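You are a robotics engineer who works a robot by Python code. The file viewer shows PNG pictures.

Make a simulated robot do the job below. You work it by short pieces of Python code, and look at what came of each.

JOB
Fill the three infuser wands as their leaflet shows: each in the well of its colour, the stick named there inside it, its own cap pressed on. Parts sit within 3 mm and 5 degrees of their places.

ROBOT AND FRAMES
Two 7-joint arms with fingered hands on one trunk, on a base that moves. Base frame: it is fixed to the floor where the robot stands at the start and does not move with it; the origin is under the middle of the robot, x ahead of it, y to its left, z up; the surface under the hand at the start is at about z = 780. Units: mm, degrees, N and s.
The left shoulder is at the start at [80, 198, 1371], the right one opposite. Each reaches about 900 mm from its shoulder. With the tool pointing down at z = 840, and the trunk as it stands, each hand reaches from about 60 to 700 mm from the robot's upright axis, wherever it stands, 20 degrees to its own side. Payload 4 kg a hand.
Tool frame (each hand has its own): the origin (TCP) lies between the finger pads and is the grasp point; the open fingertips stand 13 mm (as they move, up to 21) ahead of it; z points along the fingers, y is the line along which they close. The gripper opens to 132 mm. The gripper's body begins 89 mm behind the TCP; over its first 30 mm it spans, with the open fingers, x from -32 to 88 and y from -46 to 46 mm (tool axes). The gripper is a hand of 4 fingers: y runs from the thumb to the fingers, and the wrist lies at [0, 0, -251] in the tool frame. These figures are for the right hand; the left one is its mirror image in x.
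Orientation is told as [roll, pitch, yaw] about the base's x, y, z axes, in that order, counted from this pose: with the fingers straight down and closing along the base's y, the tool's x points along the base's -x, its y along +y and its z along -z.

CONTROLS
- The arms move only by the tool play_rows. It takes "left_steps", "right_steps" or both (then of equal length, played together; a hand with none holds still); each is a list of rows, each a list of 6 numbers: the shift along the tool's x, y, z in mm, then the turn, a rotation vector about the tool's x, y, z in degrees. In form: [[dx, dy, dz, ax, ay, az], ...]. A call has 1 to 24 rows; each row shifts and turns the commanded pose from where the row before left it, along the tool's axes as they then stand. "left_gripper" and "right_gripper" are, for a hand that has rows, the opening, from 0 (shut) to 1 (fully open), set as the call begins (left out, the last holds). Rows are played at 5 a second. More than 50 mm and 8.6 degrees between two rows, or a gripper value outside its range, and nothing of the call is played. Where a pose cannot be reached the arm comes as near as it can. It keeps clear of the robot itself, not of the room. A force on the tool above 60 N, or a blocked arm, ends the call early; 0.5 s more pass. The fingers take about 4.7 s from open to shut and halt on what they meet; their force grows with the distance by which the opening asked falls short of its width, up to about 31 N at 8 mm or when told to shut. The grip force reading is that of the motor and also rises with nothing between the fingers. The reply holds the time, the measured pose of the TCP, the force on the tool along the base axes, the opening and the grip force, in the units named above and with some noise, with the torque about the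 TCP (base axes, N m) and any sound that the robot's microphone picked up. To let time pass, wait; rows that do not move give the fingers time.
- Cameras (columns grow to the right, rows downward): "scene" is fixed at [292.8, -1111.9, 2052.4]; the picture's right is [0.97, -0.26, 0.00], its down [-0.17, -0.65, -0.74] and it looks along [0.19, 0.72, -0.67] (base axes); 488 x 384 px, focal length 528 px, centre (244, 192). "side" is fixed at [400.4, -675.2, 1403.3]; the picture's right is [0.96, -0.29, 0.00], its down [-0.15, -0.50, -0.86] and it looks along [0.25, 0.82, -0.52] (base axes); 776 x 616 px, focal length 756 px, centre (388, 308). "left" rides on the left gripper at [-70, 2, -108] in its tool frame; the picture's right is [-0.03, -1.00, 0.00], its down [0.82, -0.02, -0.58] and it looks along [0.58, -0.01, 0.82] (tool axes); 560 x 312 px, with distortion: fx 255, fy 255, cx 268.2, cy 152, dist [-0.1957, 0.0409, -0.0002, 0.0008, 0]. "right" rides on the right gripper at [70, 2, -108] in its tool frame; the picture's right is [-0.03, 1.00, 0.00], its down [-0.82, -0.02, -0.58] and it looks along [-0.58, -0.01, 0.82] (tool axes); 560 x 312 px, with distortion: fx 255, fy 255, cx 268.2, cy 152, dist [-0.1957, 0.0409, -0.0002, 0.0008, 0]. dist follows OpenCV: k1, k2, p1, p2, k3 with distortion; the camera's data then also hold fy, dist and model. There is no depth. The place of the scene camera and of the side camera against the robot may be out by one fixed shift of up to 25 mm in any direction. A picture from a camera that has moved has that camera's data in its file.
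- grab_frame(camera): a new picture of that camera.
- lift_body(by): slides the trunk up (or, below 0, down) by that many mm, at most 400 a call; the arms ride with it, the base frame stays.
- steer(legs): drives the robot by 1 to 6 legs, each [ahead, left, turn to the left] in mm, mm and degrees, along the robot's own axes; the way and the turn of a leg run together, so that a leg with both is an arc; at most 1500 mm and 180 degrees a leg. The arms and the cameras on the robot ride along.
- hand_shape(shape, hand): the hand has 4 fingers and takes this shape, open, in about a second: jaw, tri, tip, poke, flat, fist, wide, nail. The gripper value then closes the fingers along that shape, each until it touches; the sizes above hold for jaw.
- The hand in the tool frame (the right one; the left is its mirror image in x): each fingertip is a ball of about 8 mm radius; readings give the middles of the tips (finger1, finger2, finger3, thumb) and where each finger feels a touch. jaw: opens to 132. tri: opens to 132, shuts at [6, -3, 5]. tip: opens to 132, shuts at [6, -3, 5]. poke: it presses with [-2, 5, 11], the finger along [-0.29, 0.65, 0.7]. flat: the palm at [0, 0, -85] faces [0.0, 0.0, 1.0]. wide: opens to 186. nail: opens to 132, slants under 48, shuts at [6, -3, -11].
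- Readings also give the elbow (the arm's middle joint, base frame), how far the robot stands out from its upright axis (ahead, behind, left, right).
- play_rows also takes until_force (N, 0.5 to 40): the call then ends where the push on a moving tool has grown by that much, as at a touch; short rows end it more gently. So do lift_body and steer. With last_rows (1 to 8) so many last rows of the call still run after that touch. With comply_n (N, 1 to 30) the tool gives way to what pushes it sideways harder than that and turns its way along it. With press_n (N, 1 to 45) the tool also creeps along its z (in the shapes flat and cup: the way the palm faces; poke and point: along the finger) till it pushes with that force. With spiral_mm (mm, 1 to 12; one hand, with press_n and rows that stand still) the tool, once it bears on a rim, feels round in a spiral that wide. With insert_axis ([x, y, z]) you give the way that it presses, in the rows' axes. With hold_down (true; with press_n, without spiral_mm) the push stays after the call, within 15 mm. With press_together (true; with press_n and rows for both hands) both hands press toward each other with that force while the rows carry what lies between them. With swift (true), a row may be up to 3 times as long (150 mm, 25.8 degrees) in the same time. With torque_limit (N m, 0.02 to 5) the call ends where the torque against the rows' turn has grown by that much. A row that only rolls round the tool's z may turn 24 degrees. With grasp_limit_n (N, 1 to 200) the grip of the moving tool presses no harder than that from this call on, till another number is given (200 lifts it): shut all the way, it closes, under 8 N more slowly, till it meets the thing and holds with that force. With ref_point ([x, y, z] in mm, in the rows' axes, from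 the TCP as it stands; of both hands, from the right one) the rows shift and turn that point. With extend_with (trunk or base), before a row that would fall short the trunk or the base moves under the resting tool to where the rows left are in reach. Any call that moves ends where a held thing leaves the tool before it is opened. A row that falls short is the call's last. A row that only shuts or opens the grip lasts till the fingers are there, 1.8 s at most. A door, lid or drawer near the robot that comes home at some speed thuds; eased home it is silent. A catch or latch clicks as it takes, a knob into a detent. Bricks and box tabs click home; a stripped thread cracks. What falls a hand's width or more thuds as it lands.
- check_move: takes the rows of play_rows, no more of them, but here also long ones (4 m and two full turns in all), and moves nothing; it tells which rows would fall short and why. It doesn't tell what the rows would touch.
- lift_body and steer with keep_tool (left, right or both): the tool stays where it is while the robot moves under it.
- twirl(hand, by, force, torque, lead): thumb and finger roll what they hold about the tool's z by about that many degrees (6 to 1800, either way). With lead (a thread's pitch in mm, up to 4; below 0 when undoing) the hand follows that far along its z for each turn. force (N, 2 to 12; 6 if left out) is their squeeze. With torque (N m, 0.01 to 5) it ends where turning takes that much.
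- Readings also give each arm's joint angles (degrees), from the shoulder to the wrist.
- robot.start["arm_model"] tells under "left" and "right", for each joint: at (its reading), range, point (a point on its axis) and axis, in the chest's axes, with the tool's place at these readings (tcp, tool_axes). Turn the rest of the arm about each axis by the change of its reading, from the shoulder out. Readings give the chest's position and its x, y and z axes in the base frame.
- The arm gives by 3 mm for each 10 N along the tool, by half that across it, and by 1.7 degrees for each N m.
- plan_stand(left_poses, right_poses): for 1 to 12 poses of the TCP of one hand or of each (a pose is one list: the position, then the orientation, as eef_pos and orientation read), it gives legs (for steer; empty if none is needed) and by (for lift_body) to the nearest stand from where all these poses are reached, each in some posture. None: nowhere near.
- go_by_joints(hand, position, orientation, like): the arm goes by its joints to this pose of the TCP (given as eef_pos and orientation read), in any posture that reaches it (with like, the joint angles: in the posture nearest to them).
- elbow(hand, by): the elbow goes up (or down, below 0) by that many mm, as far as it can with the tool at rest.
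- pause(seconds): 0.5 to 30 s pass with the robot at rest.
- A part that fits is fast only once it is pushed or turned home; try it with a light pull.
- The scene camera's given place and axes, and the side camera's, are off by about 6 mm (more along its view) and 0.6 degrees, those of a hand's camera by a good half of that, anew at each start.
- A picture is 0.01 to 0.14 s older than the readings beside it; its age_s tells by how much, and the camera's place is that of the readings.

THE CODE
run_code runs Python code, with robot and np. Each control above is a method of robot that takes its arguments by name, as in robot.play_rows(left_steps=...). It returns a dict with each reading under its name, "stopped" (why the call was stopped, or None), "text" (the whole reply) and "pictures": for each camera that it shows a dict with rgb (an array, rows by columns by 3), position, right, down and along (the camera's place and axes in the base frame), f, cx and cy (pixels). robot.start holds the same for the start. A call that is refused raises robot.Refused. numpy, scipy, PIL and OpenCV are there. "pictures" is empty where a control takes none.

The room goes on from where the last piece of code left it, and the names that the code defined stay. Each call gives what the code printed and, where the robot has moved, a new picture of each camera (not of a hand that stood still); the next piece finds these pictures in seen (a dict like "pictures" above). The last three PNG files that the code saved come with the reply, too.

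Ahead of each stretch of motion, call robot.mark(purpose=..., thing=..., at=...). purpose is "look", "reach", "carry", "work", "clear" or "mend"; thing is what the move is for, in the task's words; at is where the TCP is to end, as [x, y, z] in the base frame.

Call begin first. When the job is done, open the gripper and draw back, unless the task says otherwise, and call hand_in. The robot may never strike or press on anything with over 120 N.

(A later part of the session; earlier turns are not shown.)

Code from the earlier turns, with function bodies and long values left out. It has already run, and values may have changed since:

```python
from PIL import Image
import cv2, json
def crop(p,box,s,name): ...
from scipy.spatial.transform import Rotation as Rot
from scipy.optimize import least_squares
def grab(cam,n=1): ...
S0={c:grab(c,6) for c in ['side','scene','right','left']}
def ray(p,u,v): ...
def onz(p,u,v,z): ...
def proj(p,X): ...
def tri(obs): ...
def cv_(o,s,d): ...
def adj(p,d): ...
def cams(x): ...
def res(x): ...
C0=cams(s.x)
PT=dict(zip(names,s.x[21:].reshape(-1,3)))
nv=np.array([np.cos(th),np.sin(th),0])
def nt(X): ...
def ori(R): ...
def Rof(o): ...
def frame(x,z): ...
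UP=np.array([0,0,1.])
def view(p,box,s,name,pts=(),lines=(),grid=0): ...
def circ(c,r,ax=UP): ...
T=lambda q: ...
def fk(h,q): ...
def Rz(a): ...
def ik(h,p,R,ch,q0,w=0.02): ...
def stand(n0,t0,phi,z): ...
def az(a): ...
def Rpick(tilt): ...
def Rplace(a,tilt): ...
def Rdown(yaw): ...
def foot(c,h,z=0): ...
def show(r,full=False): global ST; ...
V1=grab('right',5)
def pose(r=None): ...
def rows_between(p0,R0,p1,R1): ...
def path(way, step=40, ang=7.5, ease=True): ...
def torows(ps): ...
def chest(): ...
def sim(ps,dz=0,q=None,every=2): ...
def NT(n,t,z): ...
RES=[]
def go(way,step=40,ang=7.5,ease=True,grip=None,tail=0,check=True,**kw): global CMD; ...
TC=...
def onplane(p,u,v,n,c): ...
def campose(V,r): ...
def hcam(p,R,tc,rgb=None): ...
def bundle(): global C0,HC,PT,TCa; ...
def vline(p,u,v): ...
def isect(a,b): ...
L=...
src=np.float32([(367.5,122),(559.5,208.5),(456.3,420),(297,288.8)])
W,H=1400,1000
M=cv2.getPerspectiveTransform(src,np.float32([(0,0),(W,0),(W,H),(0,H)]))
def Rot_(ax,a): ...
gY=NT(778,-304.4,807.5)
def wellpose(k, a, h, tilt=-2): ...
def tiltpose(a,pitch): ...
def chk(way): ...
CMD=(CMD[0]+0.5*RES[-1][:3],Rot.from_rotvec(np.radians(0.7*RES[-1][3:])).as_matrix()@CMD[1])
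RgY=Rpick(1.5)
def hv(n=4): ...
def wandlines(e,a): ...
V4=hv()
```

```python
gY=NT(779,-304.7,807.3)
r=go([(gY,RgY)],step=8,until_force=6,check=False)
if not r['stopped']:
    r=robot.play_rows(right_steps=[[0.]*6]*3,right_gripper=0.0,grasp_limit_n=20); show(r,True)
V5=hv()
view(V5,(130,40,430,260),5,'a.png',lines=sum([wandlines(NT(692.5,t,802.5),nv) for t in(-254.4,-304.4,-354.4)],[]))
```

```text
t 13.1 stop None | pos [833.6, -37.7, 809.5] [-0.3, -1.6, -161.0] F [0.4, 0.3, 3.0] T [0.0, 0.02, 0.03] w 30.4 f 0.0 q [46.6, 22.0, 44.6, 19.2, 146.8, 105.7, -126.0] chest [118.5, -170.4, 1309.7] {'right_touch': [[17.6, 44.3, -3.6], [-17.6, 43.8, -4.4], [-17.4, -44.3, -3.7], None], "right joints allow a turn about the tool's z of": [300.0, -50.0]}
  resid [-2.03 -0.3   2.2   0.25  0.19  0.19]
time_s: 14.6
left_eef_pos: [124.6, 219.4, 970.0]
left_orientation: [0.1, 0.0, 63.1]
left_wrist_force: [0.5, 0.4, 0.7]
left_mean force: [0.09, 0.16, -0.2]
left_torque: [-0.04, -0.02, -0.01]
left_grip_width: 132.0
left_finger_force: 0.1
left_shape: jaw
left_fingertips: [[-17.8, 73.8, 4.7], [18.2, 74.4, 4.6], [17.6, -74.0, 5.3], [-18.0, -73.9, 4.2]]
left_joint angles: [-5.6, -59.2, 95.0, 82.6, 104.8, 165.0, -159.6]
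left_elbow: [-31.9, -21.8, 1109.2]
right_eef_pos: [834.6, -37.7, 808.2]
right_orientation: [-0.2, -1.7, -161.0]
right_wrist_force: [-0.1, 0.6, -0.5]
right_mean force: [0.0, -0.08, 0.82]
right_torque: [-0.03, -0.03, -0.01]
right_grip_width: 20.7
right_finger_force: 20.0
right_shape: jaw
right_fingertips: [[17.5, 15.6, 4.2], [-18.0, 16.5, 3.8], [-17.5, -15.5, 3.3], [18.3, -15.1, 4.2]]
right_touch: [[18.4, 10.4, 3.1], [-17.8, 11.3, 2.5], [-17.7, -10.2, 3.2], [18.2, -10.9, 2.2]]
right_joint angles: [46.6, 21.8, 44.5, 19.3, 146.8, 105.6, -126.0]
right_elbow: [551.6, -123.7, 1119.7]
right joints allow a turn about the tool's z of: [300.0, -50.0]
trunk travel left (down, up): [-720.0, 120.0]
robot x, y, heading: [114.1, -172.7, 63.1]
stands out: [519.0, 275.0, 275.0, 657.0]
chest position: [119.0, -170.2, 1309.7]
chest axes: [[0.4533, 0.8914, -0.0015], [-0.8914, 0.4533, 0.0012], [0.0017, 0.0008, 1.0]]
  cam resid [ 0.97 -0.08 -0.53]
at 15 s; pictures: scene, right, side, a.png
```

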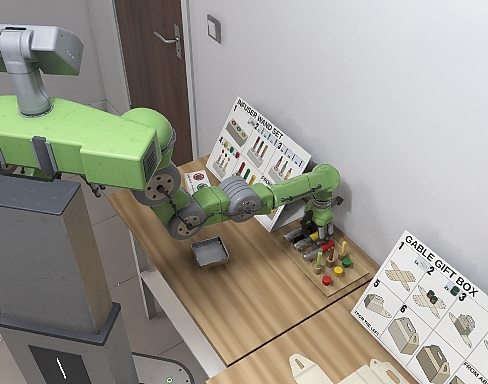

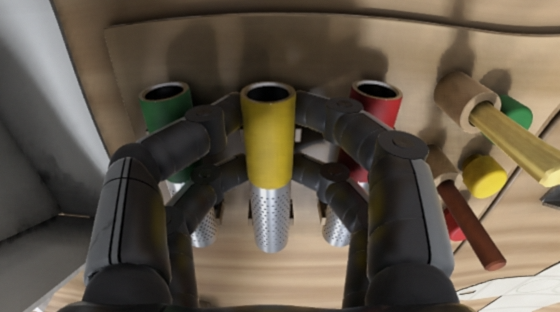

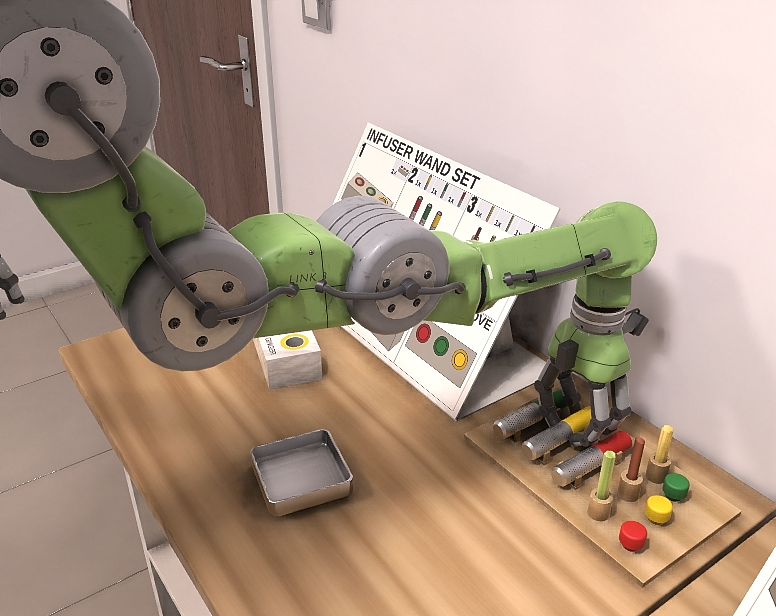

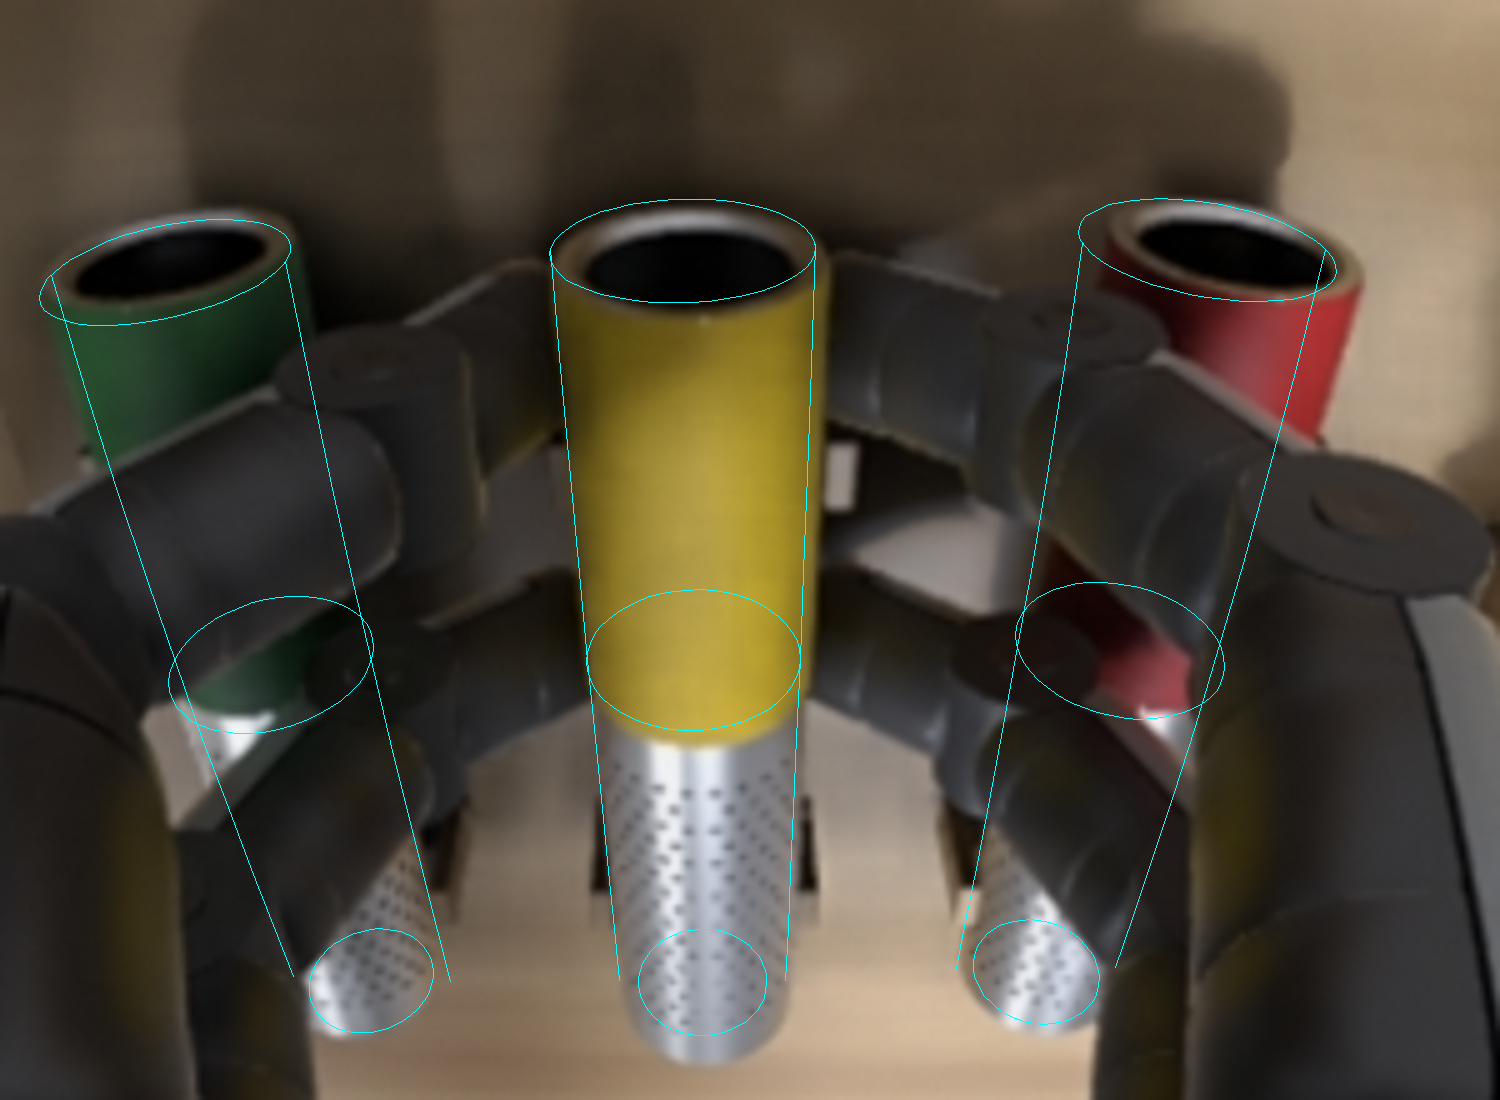

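```python
def wellpose(k,a,h,e,ax):
    # e: wand bottom in tool frame, ax: wand axis (to open end) in tool frame
    Ft=frame([0,0,1],ax); Fw=frame(az(a),UP); R=Fw@Ft.T
    return PT['w'+k]+h*UP-R@e,R
e_t=np.array([-86.3,0.3,3.0]); ax_t=np.array([1,0,0.0])
tgt=wellpose('Y',22,12,e_t,ax_t)
robot.mark(purpose='carry',thing='yellow infuser wand',at=list(map(float,tgt[0]-52*UP)))
r=go([(gY+25*UP,RgY),(NT(768,-298,865),Rpick(-3)),(NT(715,-215,925),tiltpose(20,65)),(NT(640,-60,955),tiltpose(21,30)),tgt],step=36,ang=7)
V6=hv(); W6=dict(C0['side'],rgb=grab('side',4)['rgb'])
def wellviews(V,W,e,ax):
    p,R=CMD; E=p+R@e; A=R@ax
    L=wandlines(E,A)+[circ(PT['w'+k],rr) for k in'RGY' for rr in(13,20.5)]
    view(V,(160,60,380,312),5,'a.png',lines=L); view(W,(230,190,350,370),7,'b.png',lines=L[:3]+L[5:])
wellviews(V6,W6,e_t,ax_t)
```

```text
t 17.2 stop stopped in row 9 (right hand): the held thing left the tool; the commanded pose is now the measured one | pos [688.1, 82.9, 948.7] [-0.2, 40.5, -159.4] F [-0.4, 0.6, 0.4] T [-0.02, 0.0, -0.02] w 1.9 f 0.1 q [17.4, -26.5, 46.4, 101.5, 132.8, 100.9, -99.9] chest [117.3, -168.3, 1307.1] {"right joints allow a turn about the tool's z of": [280.0, -70.0], 'heard': 'thud, thud', 'stopped in row 9 (right hand)': 'the held thing left the tool; the commanded pose is now the measured one'}
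  cam resid [ 2.98  3.47 -1.37]
at 18 s; pictures: scene, right, side, a.png, b.png
```

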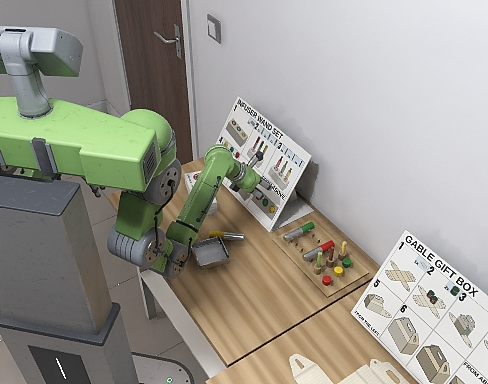

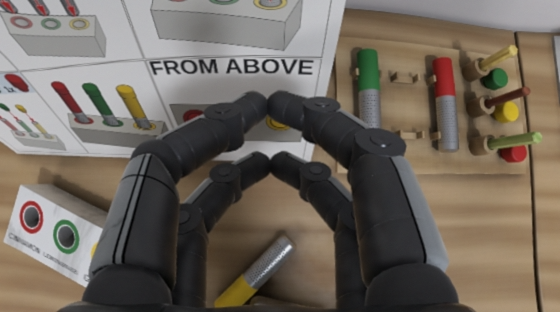

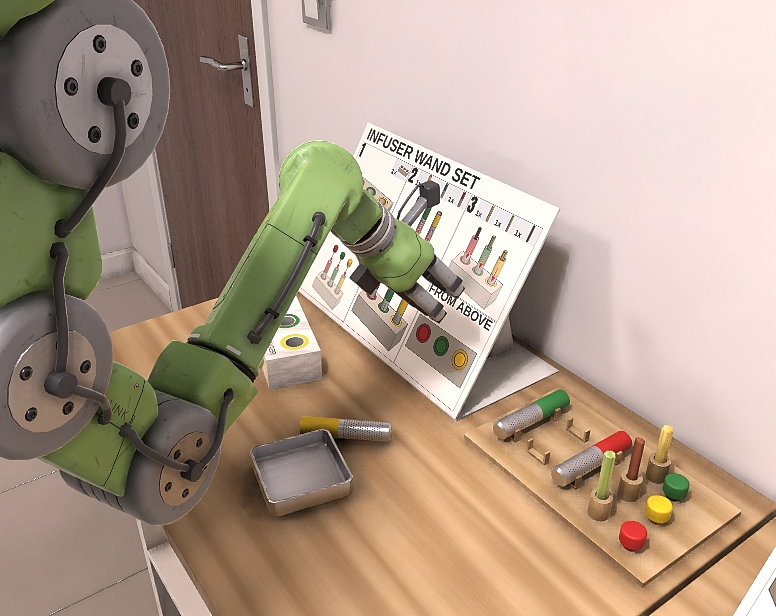

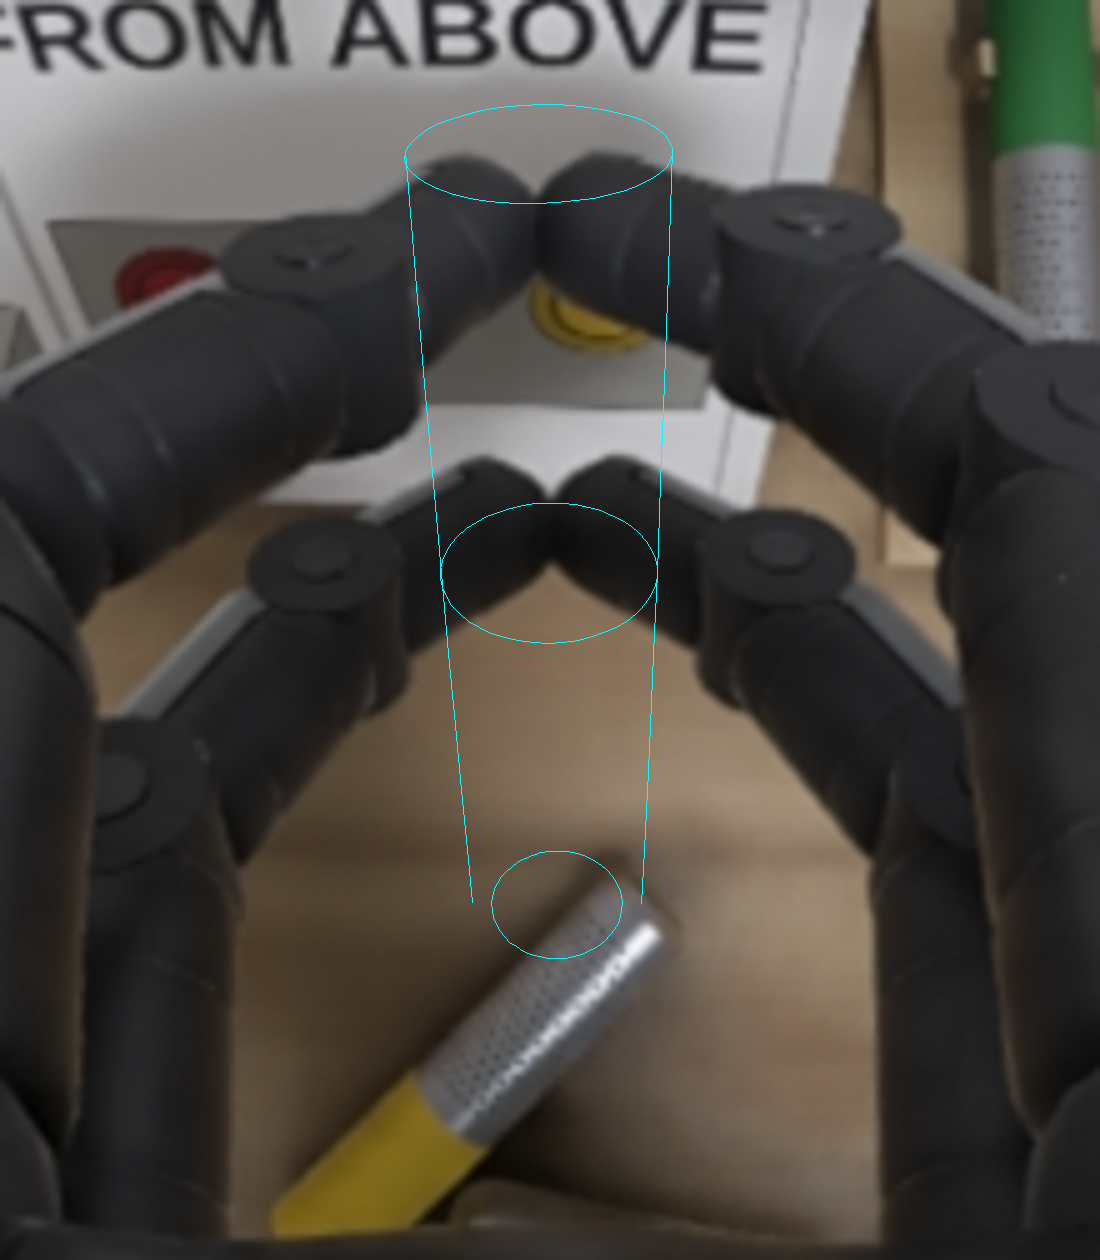

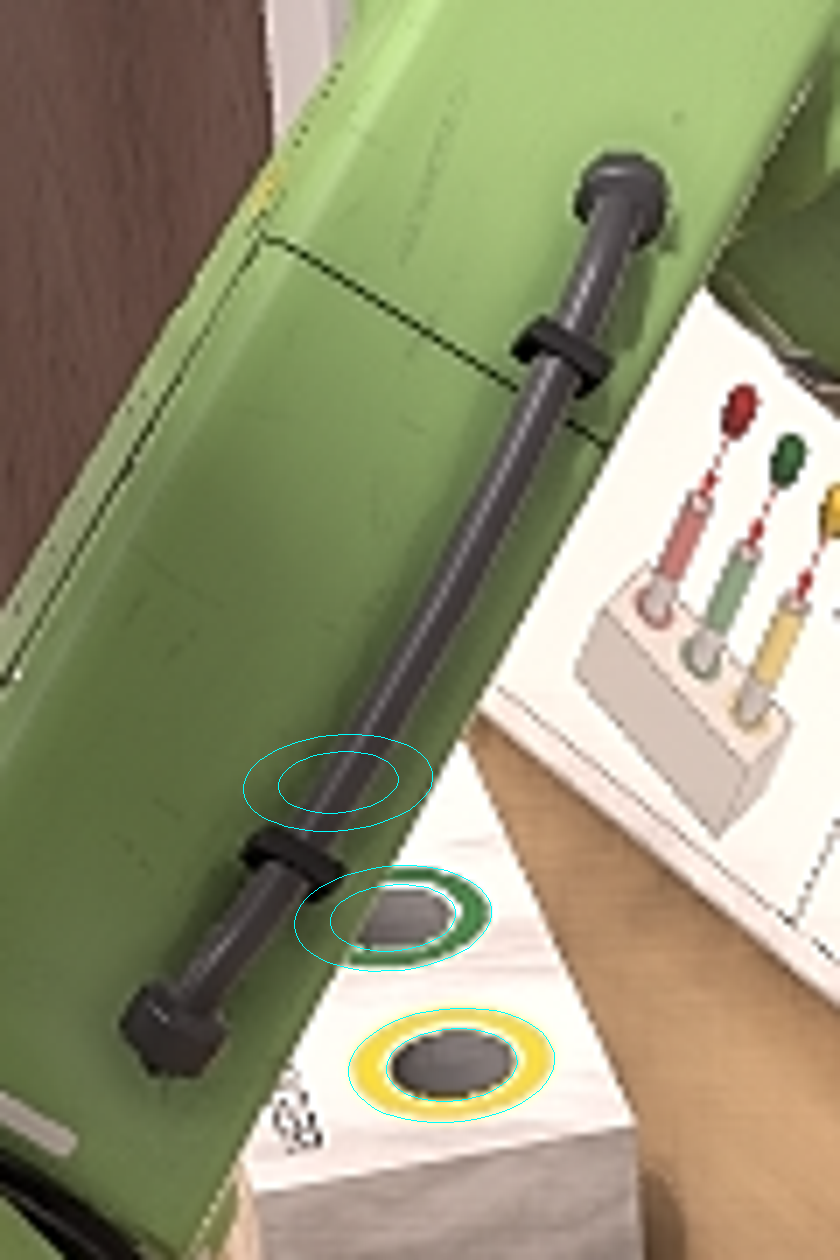

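```python
print(ST['right_fingertips'])
W7=dict(C0['side'],rgb=grab('side',5)['rgb']); Sc7=dict(C0['scene'],rgb=grab('scene',5)['rgb'])
crop(W7,(240,390,410,525),8,'a.png')
d=np.abs(W7['rgb'].astype(int)-S0['side']['rgb']).sum(2); Image.fromarray(np.clip(d*2,0,255).astype(np.uint8)).resize((1164,924)).save('b.png')
def tipview(V,tips,box,s,name=None): return view(dict(TCa,rgb=V['rgb']),box,s,name,lines=[circ(q,8,np.array(q)-TCa['position']) for q in tips])
A=tipview(S0['right'],robot.start['right_fingertips'],(100,80,180,190),6); B=tipview(S0['right'],robot.start['right_fingertips'],(365,80,445,190),6); Cc=tipview(V6,ST['right_fingertips'],(228,80,308,190),6)
Image.fromarray(np.hstack([A,Cc,B])).save('c.png')
```

```text
[[18.0, 8.0, 4.6], [-17.6, 8.9, 5.6], [-17.7, -7.7, 5.7], [18.6, -10.0, 4.8]]
at 18 s; pictures: a.png, b.png, c.png
```

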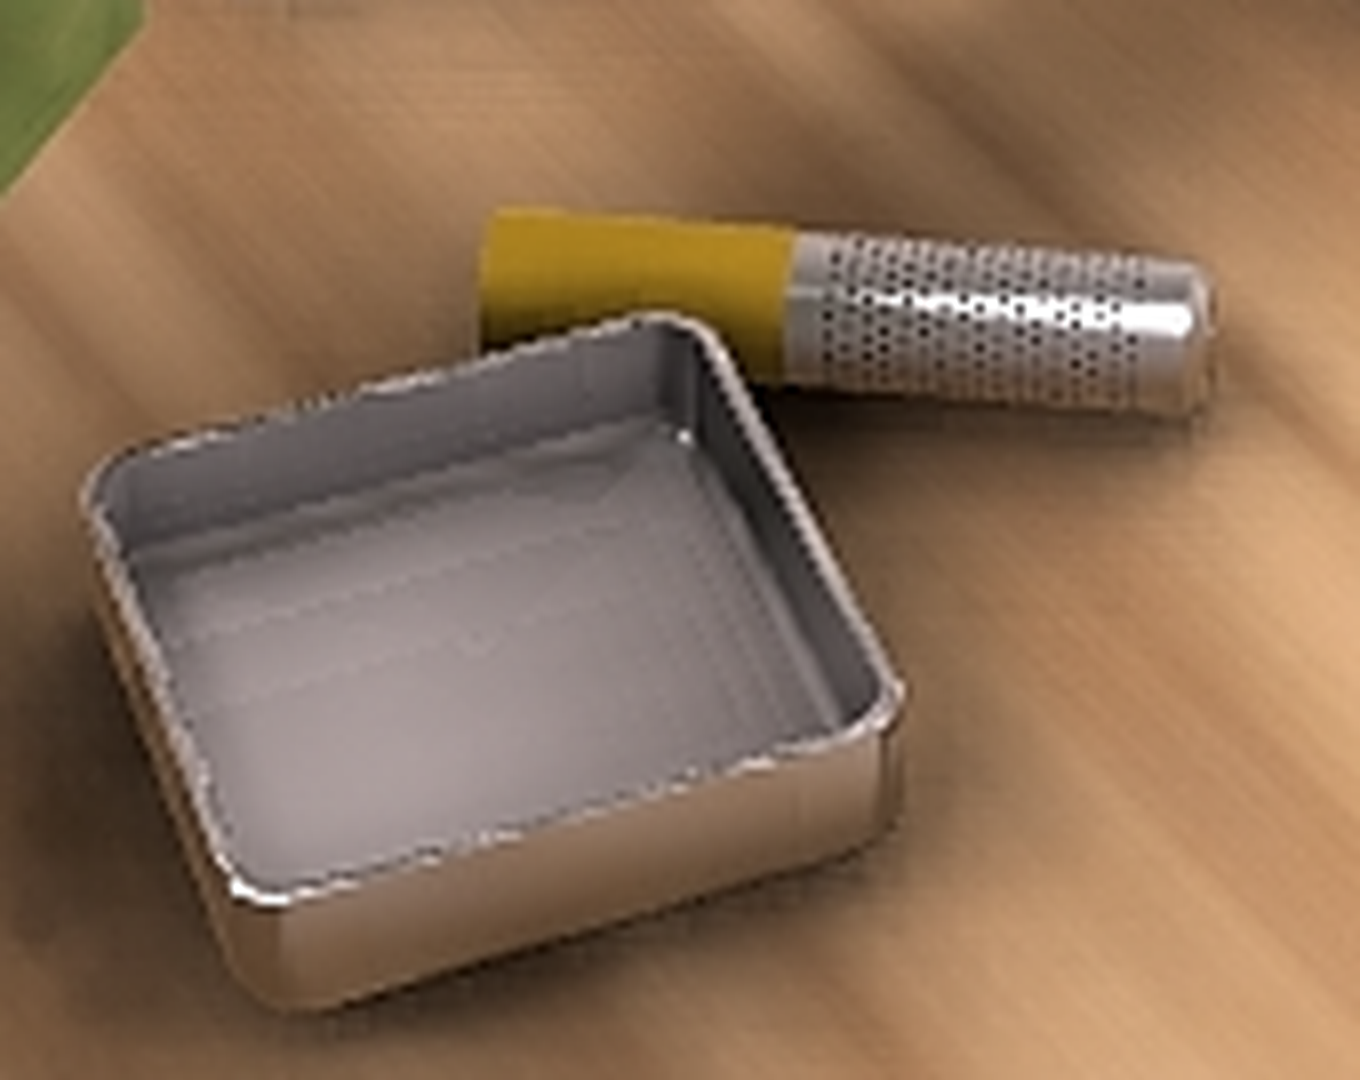

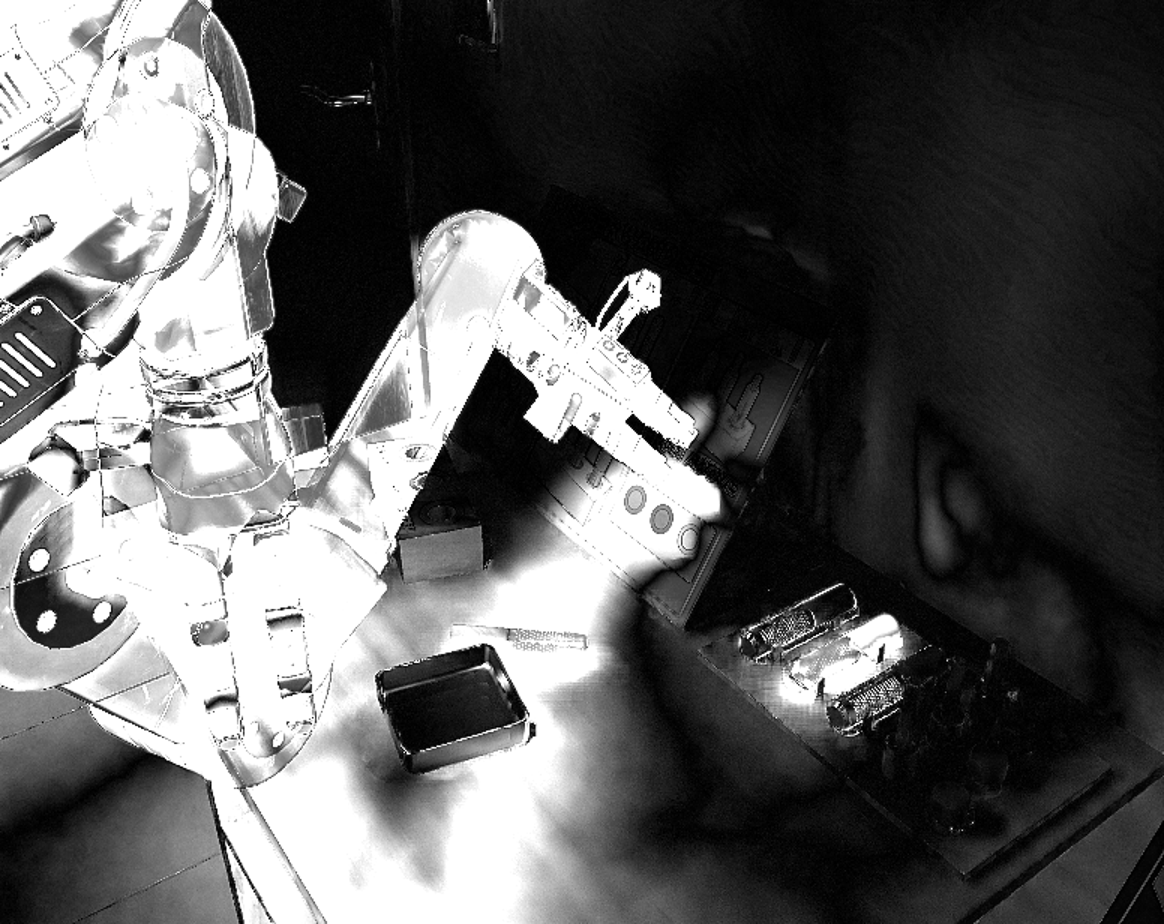

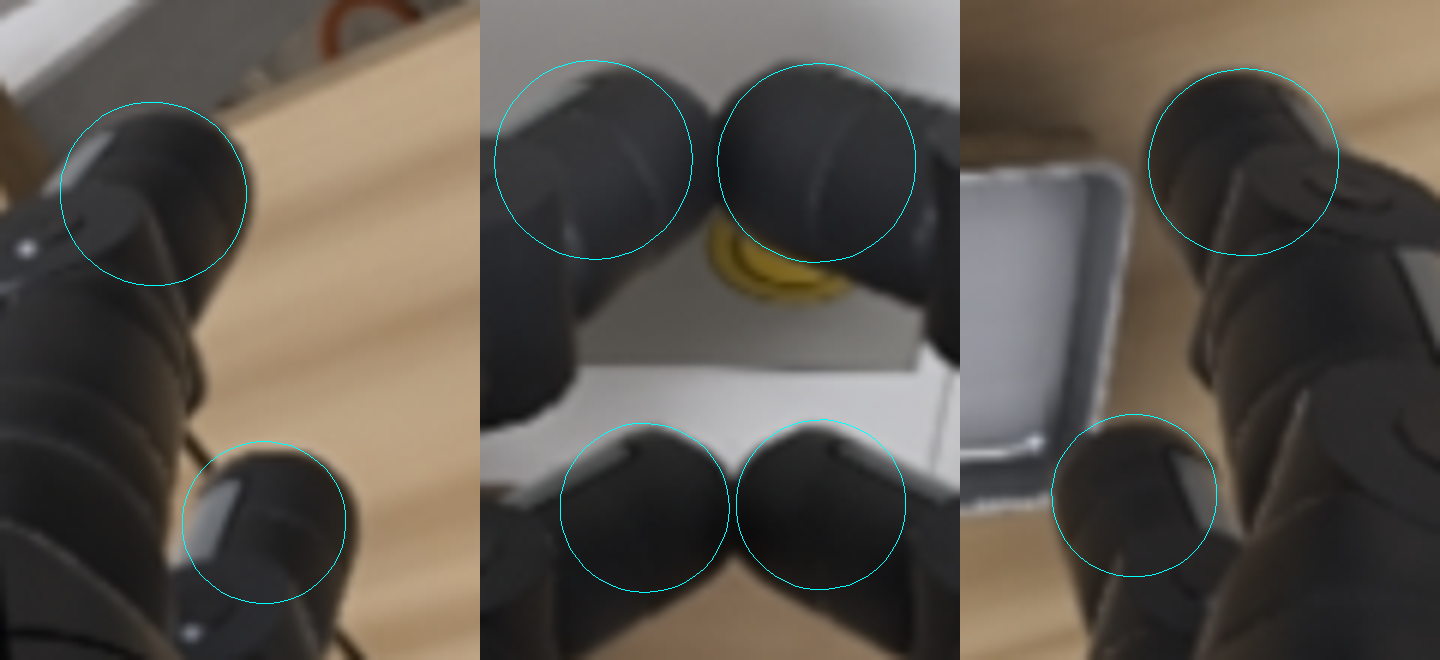

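```python
ZT=781.5
f=lambda u,v,z:onz(W7,240+u/8,390+v/8,z)
pa=f(490,283,ZT+12.3); pb=f(1212,344,ZT+12); pm=f(793,310,ZT+12.3)
aY=(pa-pb); print(pa,pb,pm,np.linalg.norm(aY)); aY[2]=0; aY/=np.linalg.norm(aY); print(np.degrees(np.arctan2(aY[1],aY[0])))
eY=pm-64*aY; sd=np.cross(UP,aY)
print('rim z',[ (z,f(275,900,z)) for z in (800,803,806)],f(300,1010,ZT))
for u,v in[(85,490),(480,358),(640,312),(690,320),(725,355),(800,500),(905,690)]:
    q=f(u,v,804)-eY; print(u,v,'s',round(q@aY,1),'lat',round(q@sd,1))
view(W7,(240,390,410,525),8,'a.png',lines=wandlines(eY,aY))
V=grab('right',3); V6b=hcam(V['position']-CMD[1]@TC['position'],CMD[1],TCa,V['rgb'])
view(V6b,(0,0,560,312),2.8,'b.png',lines=wandlines(eY,aY)+[circ(PT['w'+k],rr) for k in'RGY' for rr in(13,20.5)]+sum([wandlines(NT(692.5,t,802.5),nv) for t in(-254.4,-354.4)],[]))
print(V['along'],CMD[1]@TC['along'],V['age_s'])
for u,v,x in[(808,222,27),(778,548,-9),(322,558,-9),(315,257,27)]: print(onplane(TCa,160+u/5,60+v/5,[1,0,0],x))
```

```text
[507.62  77.22 793.8 ] [613.02  29.87 793.5 ] [552.08  56.72 793.8 ] 115.54569298165443
155.81117053188646
rim z [(800, array([452.2 , -50.41, 800.  ])), (803, array([451.95, -53.38, 803.  ])), (806, array([451.69, -56.35, 806.  ]))] [453.64 -53.81 781.5 ]
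85 490 s 159.2 lat 65.1
480 358 s 107.2 lat 28.7
640 312 s 85.0 lat 15.1
690 320 s 76.9 lat 16.0
725 355 s 69.9 lat 23.4
800 500 s 52.6 lat 54.1
905 690 s 30.4 lat 91.5
[ 0.08  0.05 -1.  ] [ 0.08  0.05 -1.  ] 0.106
[ 27.    22.53 -12.15]
[ -9.    23.26 -10.36]
[ -9.   -22.11 -10.72]
[ 27.   -17.46 -17.  ]
at 18 s; pictures: a.png, b.png
```

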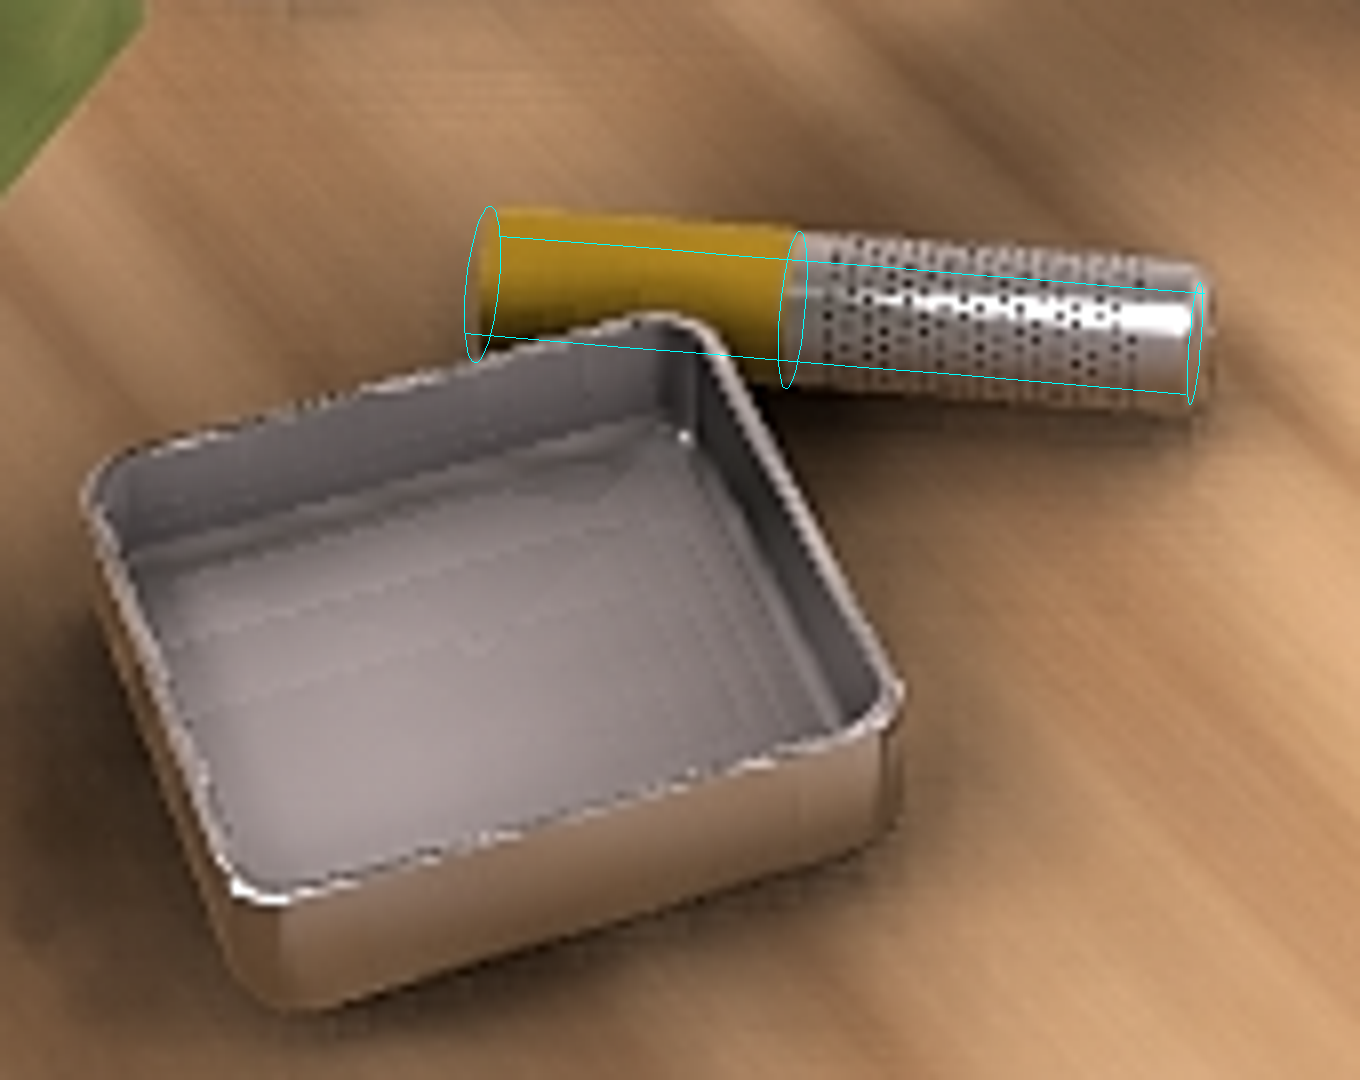

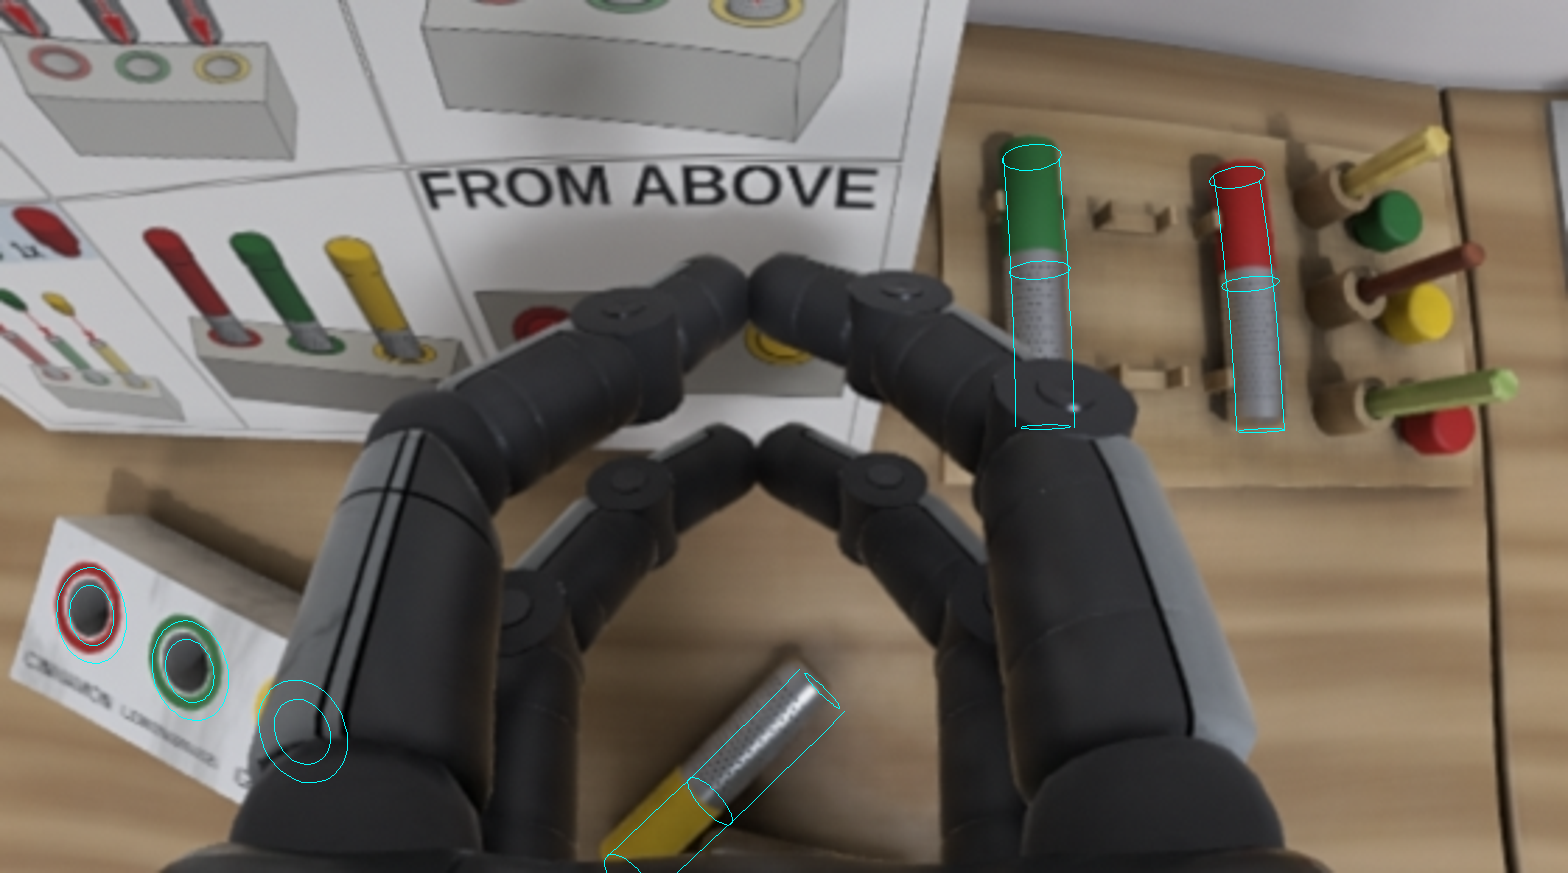

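```python
def pnp(obs,p,R,sp=5,sa=.2):
    def f(x):
        c=hcam(p+x[:3],Rot.from_rotvec(np.radians(x[3:])).as_matrix()@R,TCa)
        return np.r_[np.concatenate([(proj(c,PT[n])-uv)/.5 for n,uv in obs.items()]),x[:3]/sp,x[3:]/sa]
    s=least_squares(f,np.zeros(6)); print('pnp',s.x,s.fun[:-6]*.5); return s.x
x=pnp(cv_((0,0),2.8,dict(wR=(88,609),wG=(186,664),sY=(1436,141),sR=(1473,255),sG=(1504,385),cY=(1425,313),cG=(1393,217),b1=(1470,488),t1=(11,676),t2=(58,516))),*CMD)
CMD=(CMD[0]+(x[:3]+[3,3.5,-1.4])/2,CMD[1])
RY=frame(aY,-UP); g1=eY+33*aY+5*UP
robot.mark(purpose='mend',thing='yellow infuser wand',at=list(map(float,g1)))
way=[(np.array([640,55,900.]),Rdown(110)),(np.array([600,48,870.]),Rdown(35)),(g1+42*UP,RY)]
sim(path([CMD]+way,40,15))
r=go(way,ang=15,grip=31,swift=True,tail=1)
V8=hv()
view(V8,(100,0,460,260),4,'a.png',lines=wandlines(eY,aY))
```

```text
pnp [ 0.85 -0.13 -0.85  0.16 -0.16  0.03] [ 0.29 -0.35 -0.17 -0.3  -0.47 -0.12 -0.69  0.17 -0.54  0.44  1.08 -0.32  2.03  0.51 -0.63 -1.09 -0.52  0.27  0.2   0.48]
0 [ 680. -142.  948.] cam [ 670. -143. 1103.] wr [ 517. -148. 1139.] el [ 268. -275. 1011.] [  17.  -26.   46.  101.  133.  101. -100.] 0.0
2 [ 667. -147.  936.] cam [ 673. -166. 1091.] wr [ 533. -127. 1147.] el [ 289. -263. 1018.] [ 15. -22.  49.  95. 122. 116. -86.] 0.0
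4 [ 650. -152.  922.] cam [ 667. -200. 1069.] wr [ 566. -118. 1156.] el [ 319. -248. 1030.] [ 16. -17.  52.  86. 113. 135. -73.] 0.0
6 [ 633. -154.  908.] cam [ 646. -232. 1042.] wr [ 604. -134. 1157.] el [ 342. -245. 1041.] [ 21. -13.  54.  78. 109. 152. -61.] 0.0
8 [ 617. -154.  895.] cam [ 601. -245. 1020.] wr [ 617. -154. 1147.] el [ 347. -250. 1036.] [ 25. -11.  51.  78. 107. 163. -44.] 0.0
10 [ 601. -151.  884.] cam [ 542. -223. 1009.] wr [ 601. -151. 1135.] el [ 333. -253. 1024.] [ 23. -12.  46.  84. 106. 164. -15.] 0.0
12 [ 586. -148.  873.] cam [ 500. -183.  998.] wr [ 586. -148. 1124.] el [ 321. -256. 1012.] [ 22. -12.  40.  90. 106. 164.  16.] 0.0
14 [ 575. -147.  859.] cam [ 482. -136.  984.] wr [ 575. -147. 1111.] el [ 311. -258.  999.] [ 21. -10.  32.  97. 106. 164.  45.] 0.0
16 [ 565. -146.  845.] cam [490. -91. 970.] wr [ 565. -146. 1096.] el [ 303. -261.  985.] [ 21.  -6.  19. 105. 106. 163.  76.] 0.0
17 [ 564. -145.  841.] cam [496. -82. 966.] wr [ 564. -145. 1092.] el [ 301. -262.  982.] [ 20.  -5.  16. 106. 107. 162.  84.] 0.0
t 22.0 stop None | pos [580.0, 44.5, 840.6] [0.0, 0.1, -24.2] F [-0.7, -0.4, 0.2] T [0.0, 0.01, 0.0] w 30.1 f 0.1 q [20.5, -5.1, 16.2, 106.8, 106.4, 163.3, 83.2] chest [117.4, -168.7, 1306.5] {"right joints allow a turn about the tool's z of": [90.0, -280.0]}
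  resid [-0.36  0.48 -0.2   0.04  0.09 -0.01]
  cam resid [-1.12 -0.73  0.3 ]
at 22 s; pictures: scene, right, side, a.png
```

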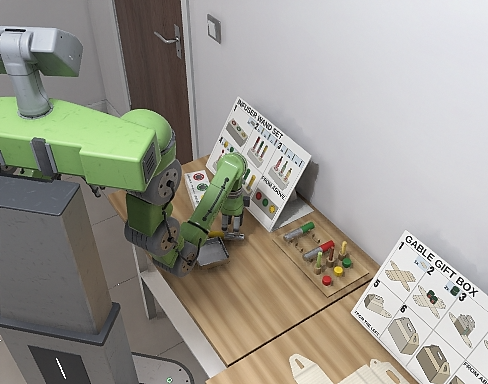

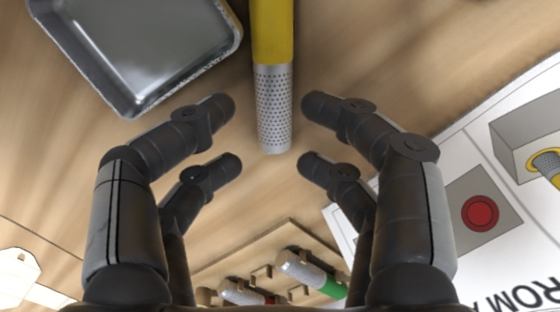

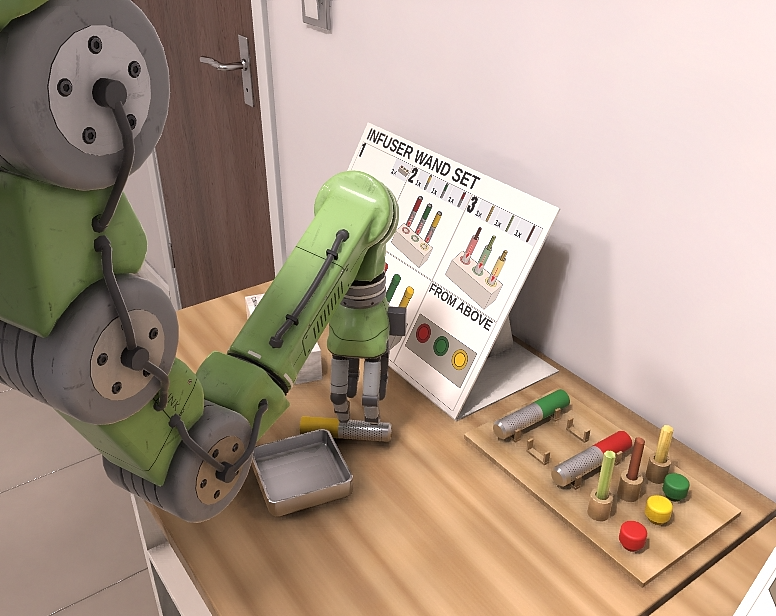

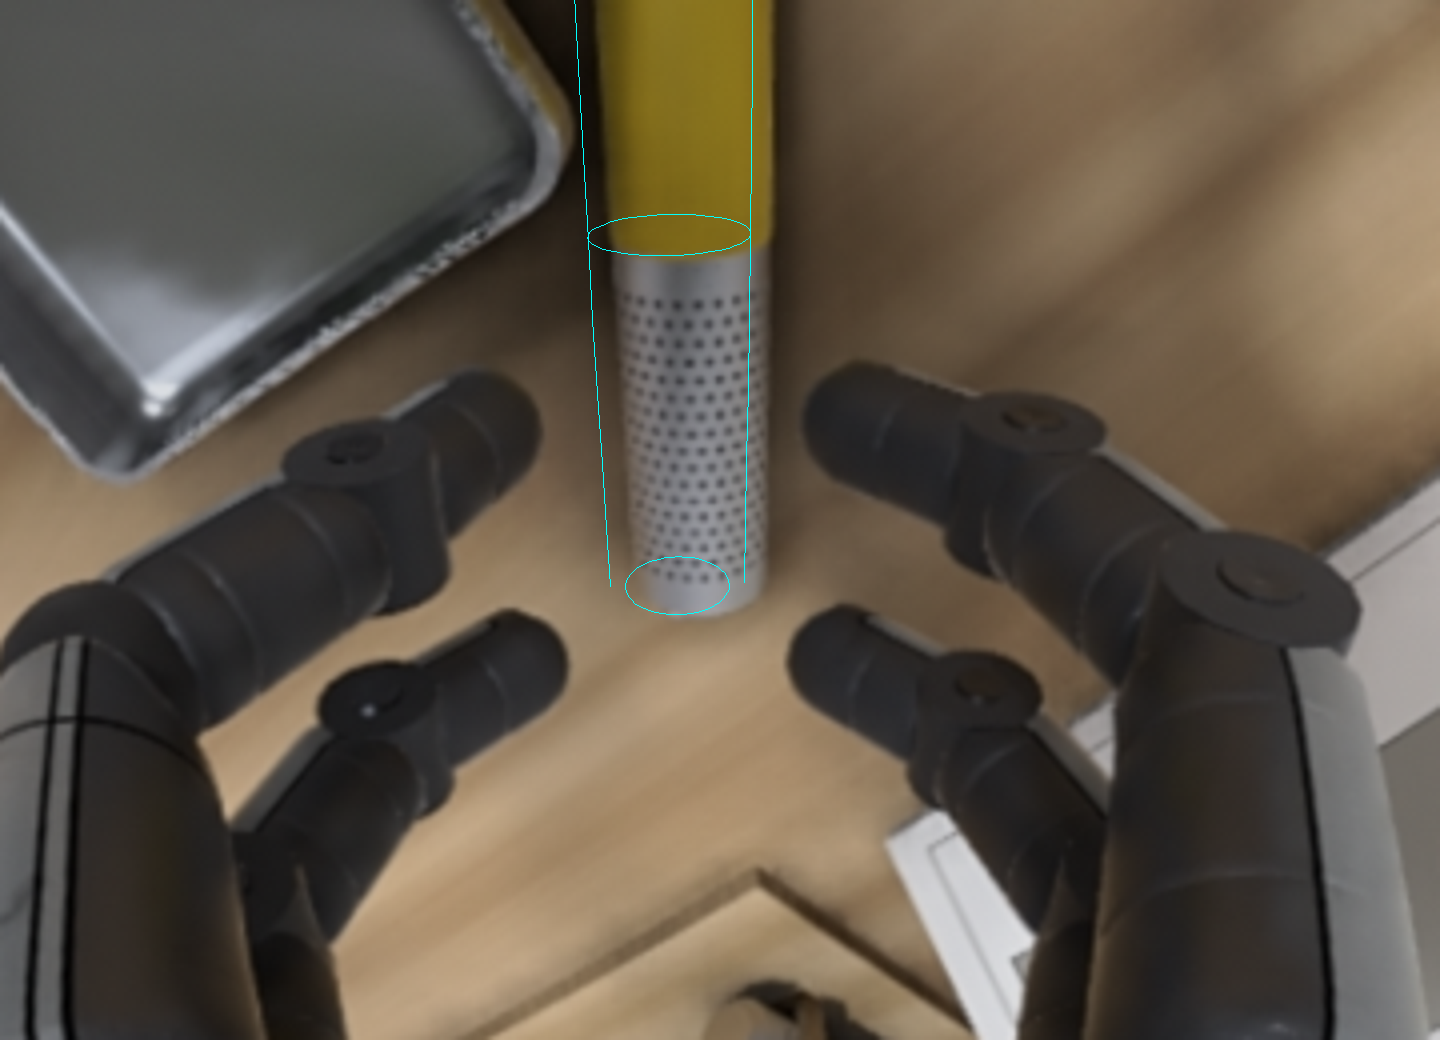

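```python
eY=eY+3.3*RY[:,1]; eY[2]=792.3
for u,v in[(568,130),(530,212),(330,350),(135,480)]:
    q=onz(V8,100+u/4,v/4,802)-eY; print('s',round(q@aY,1),'lat',round(q@sd,1))
g1=eY+36*aY+5.7*UP
r=go([(g1+20*UP,RY),(g1,RY)],step=10,until_force=5,check=False)
V9=hv()
if not r['stopped']:
    r=robot.play_rows(right_steps=[[0.]*6]*3,right_gripper=0.0,grasp_limit_n=6); show(r); print(r['right_fingertips'])
V10=hv()
A=view(V9,(190,0,350,200),4.5,None,lines=wandlines(eY,aY)); B=view(V10,(190,0,350,200),4.5,None,lines=wandlines(eY,aY)); Image.fromarray(np.hstack([A,B])).save('a.png')
```

```text
s 81.2 lat 16.8
s 69.9 lat 22.9
s 50.4 lat 56.0
s 29.5 lat 95.9
t 24.1 stop None | pos [578.6, 44.3, 797.9] [-0.1, 0.1, -24.2] F [-0.1, 0.5, 0.8] T [0.02, 0.01, 0.0] w 30.1 f 0.0 q [20.0, -0.9, 4.1, 107.9, 122.5, 144.7, 99.7] chest [117.4, -168.6, 1306.5] {"right joints allow a turn about the tool's z of": [70.0, -290.0]}
  resid [-0.37 -3.96 -0.1  -0.05  0.13 -0.01]
  cam resid [ 1.16 -1.67 -0.1 ]
t 25.4 stop None | pos [578.6, 44.4, 798.2] [0.0, 0.1, -24.2] F [0.4, -0.2, -0.2] T [0.02, -0.01, -0.03] w 20.6 f 5.8 q [20.0, -0.9, 4.2, 108.0, 122.5, 144.6, 99.7] chest [117.4, -168.6, 1306.5] {'left_mean force': [-0.28, 0.05, 0.19], 'right_mean force': [0.16, 0.18, 0.19], 'right_touch': [[17.4, 11.8, 6.0], [-18.3, 12.8, 5.3], [-18.5, -11.3, 4.0], [18.0, -10.9, 3.8]], "right joints allow a turn about the tool's z of": [70.0, -290.0]}
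[[17.9, 18.3, 4.1], [-18.0, 18.0, 4.6], [-18.5, -17.4, 5.4], [18.4, -16.9, 4.7]]
  cam resid [ 1.06 -1.77  0.2 ]
at 25 s; pictures: scene, right, side, a.png
```

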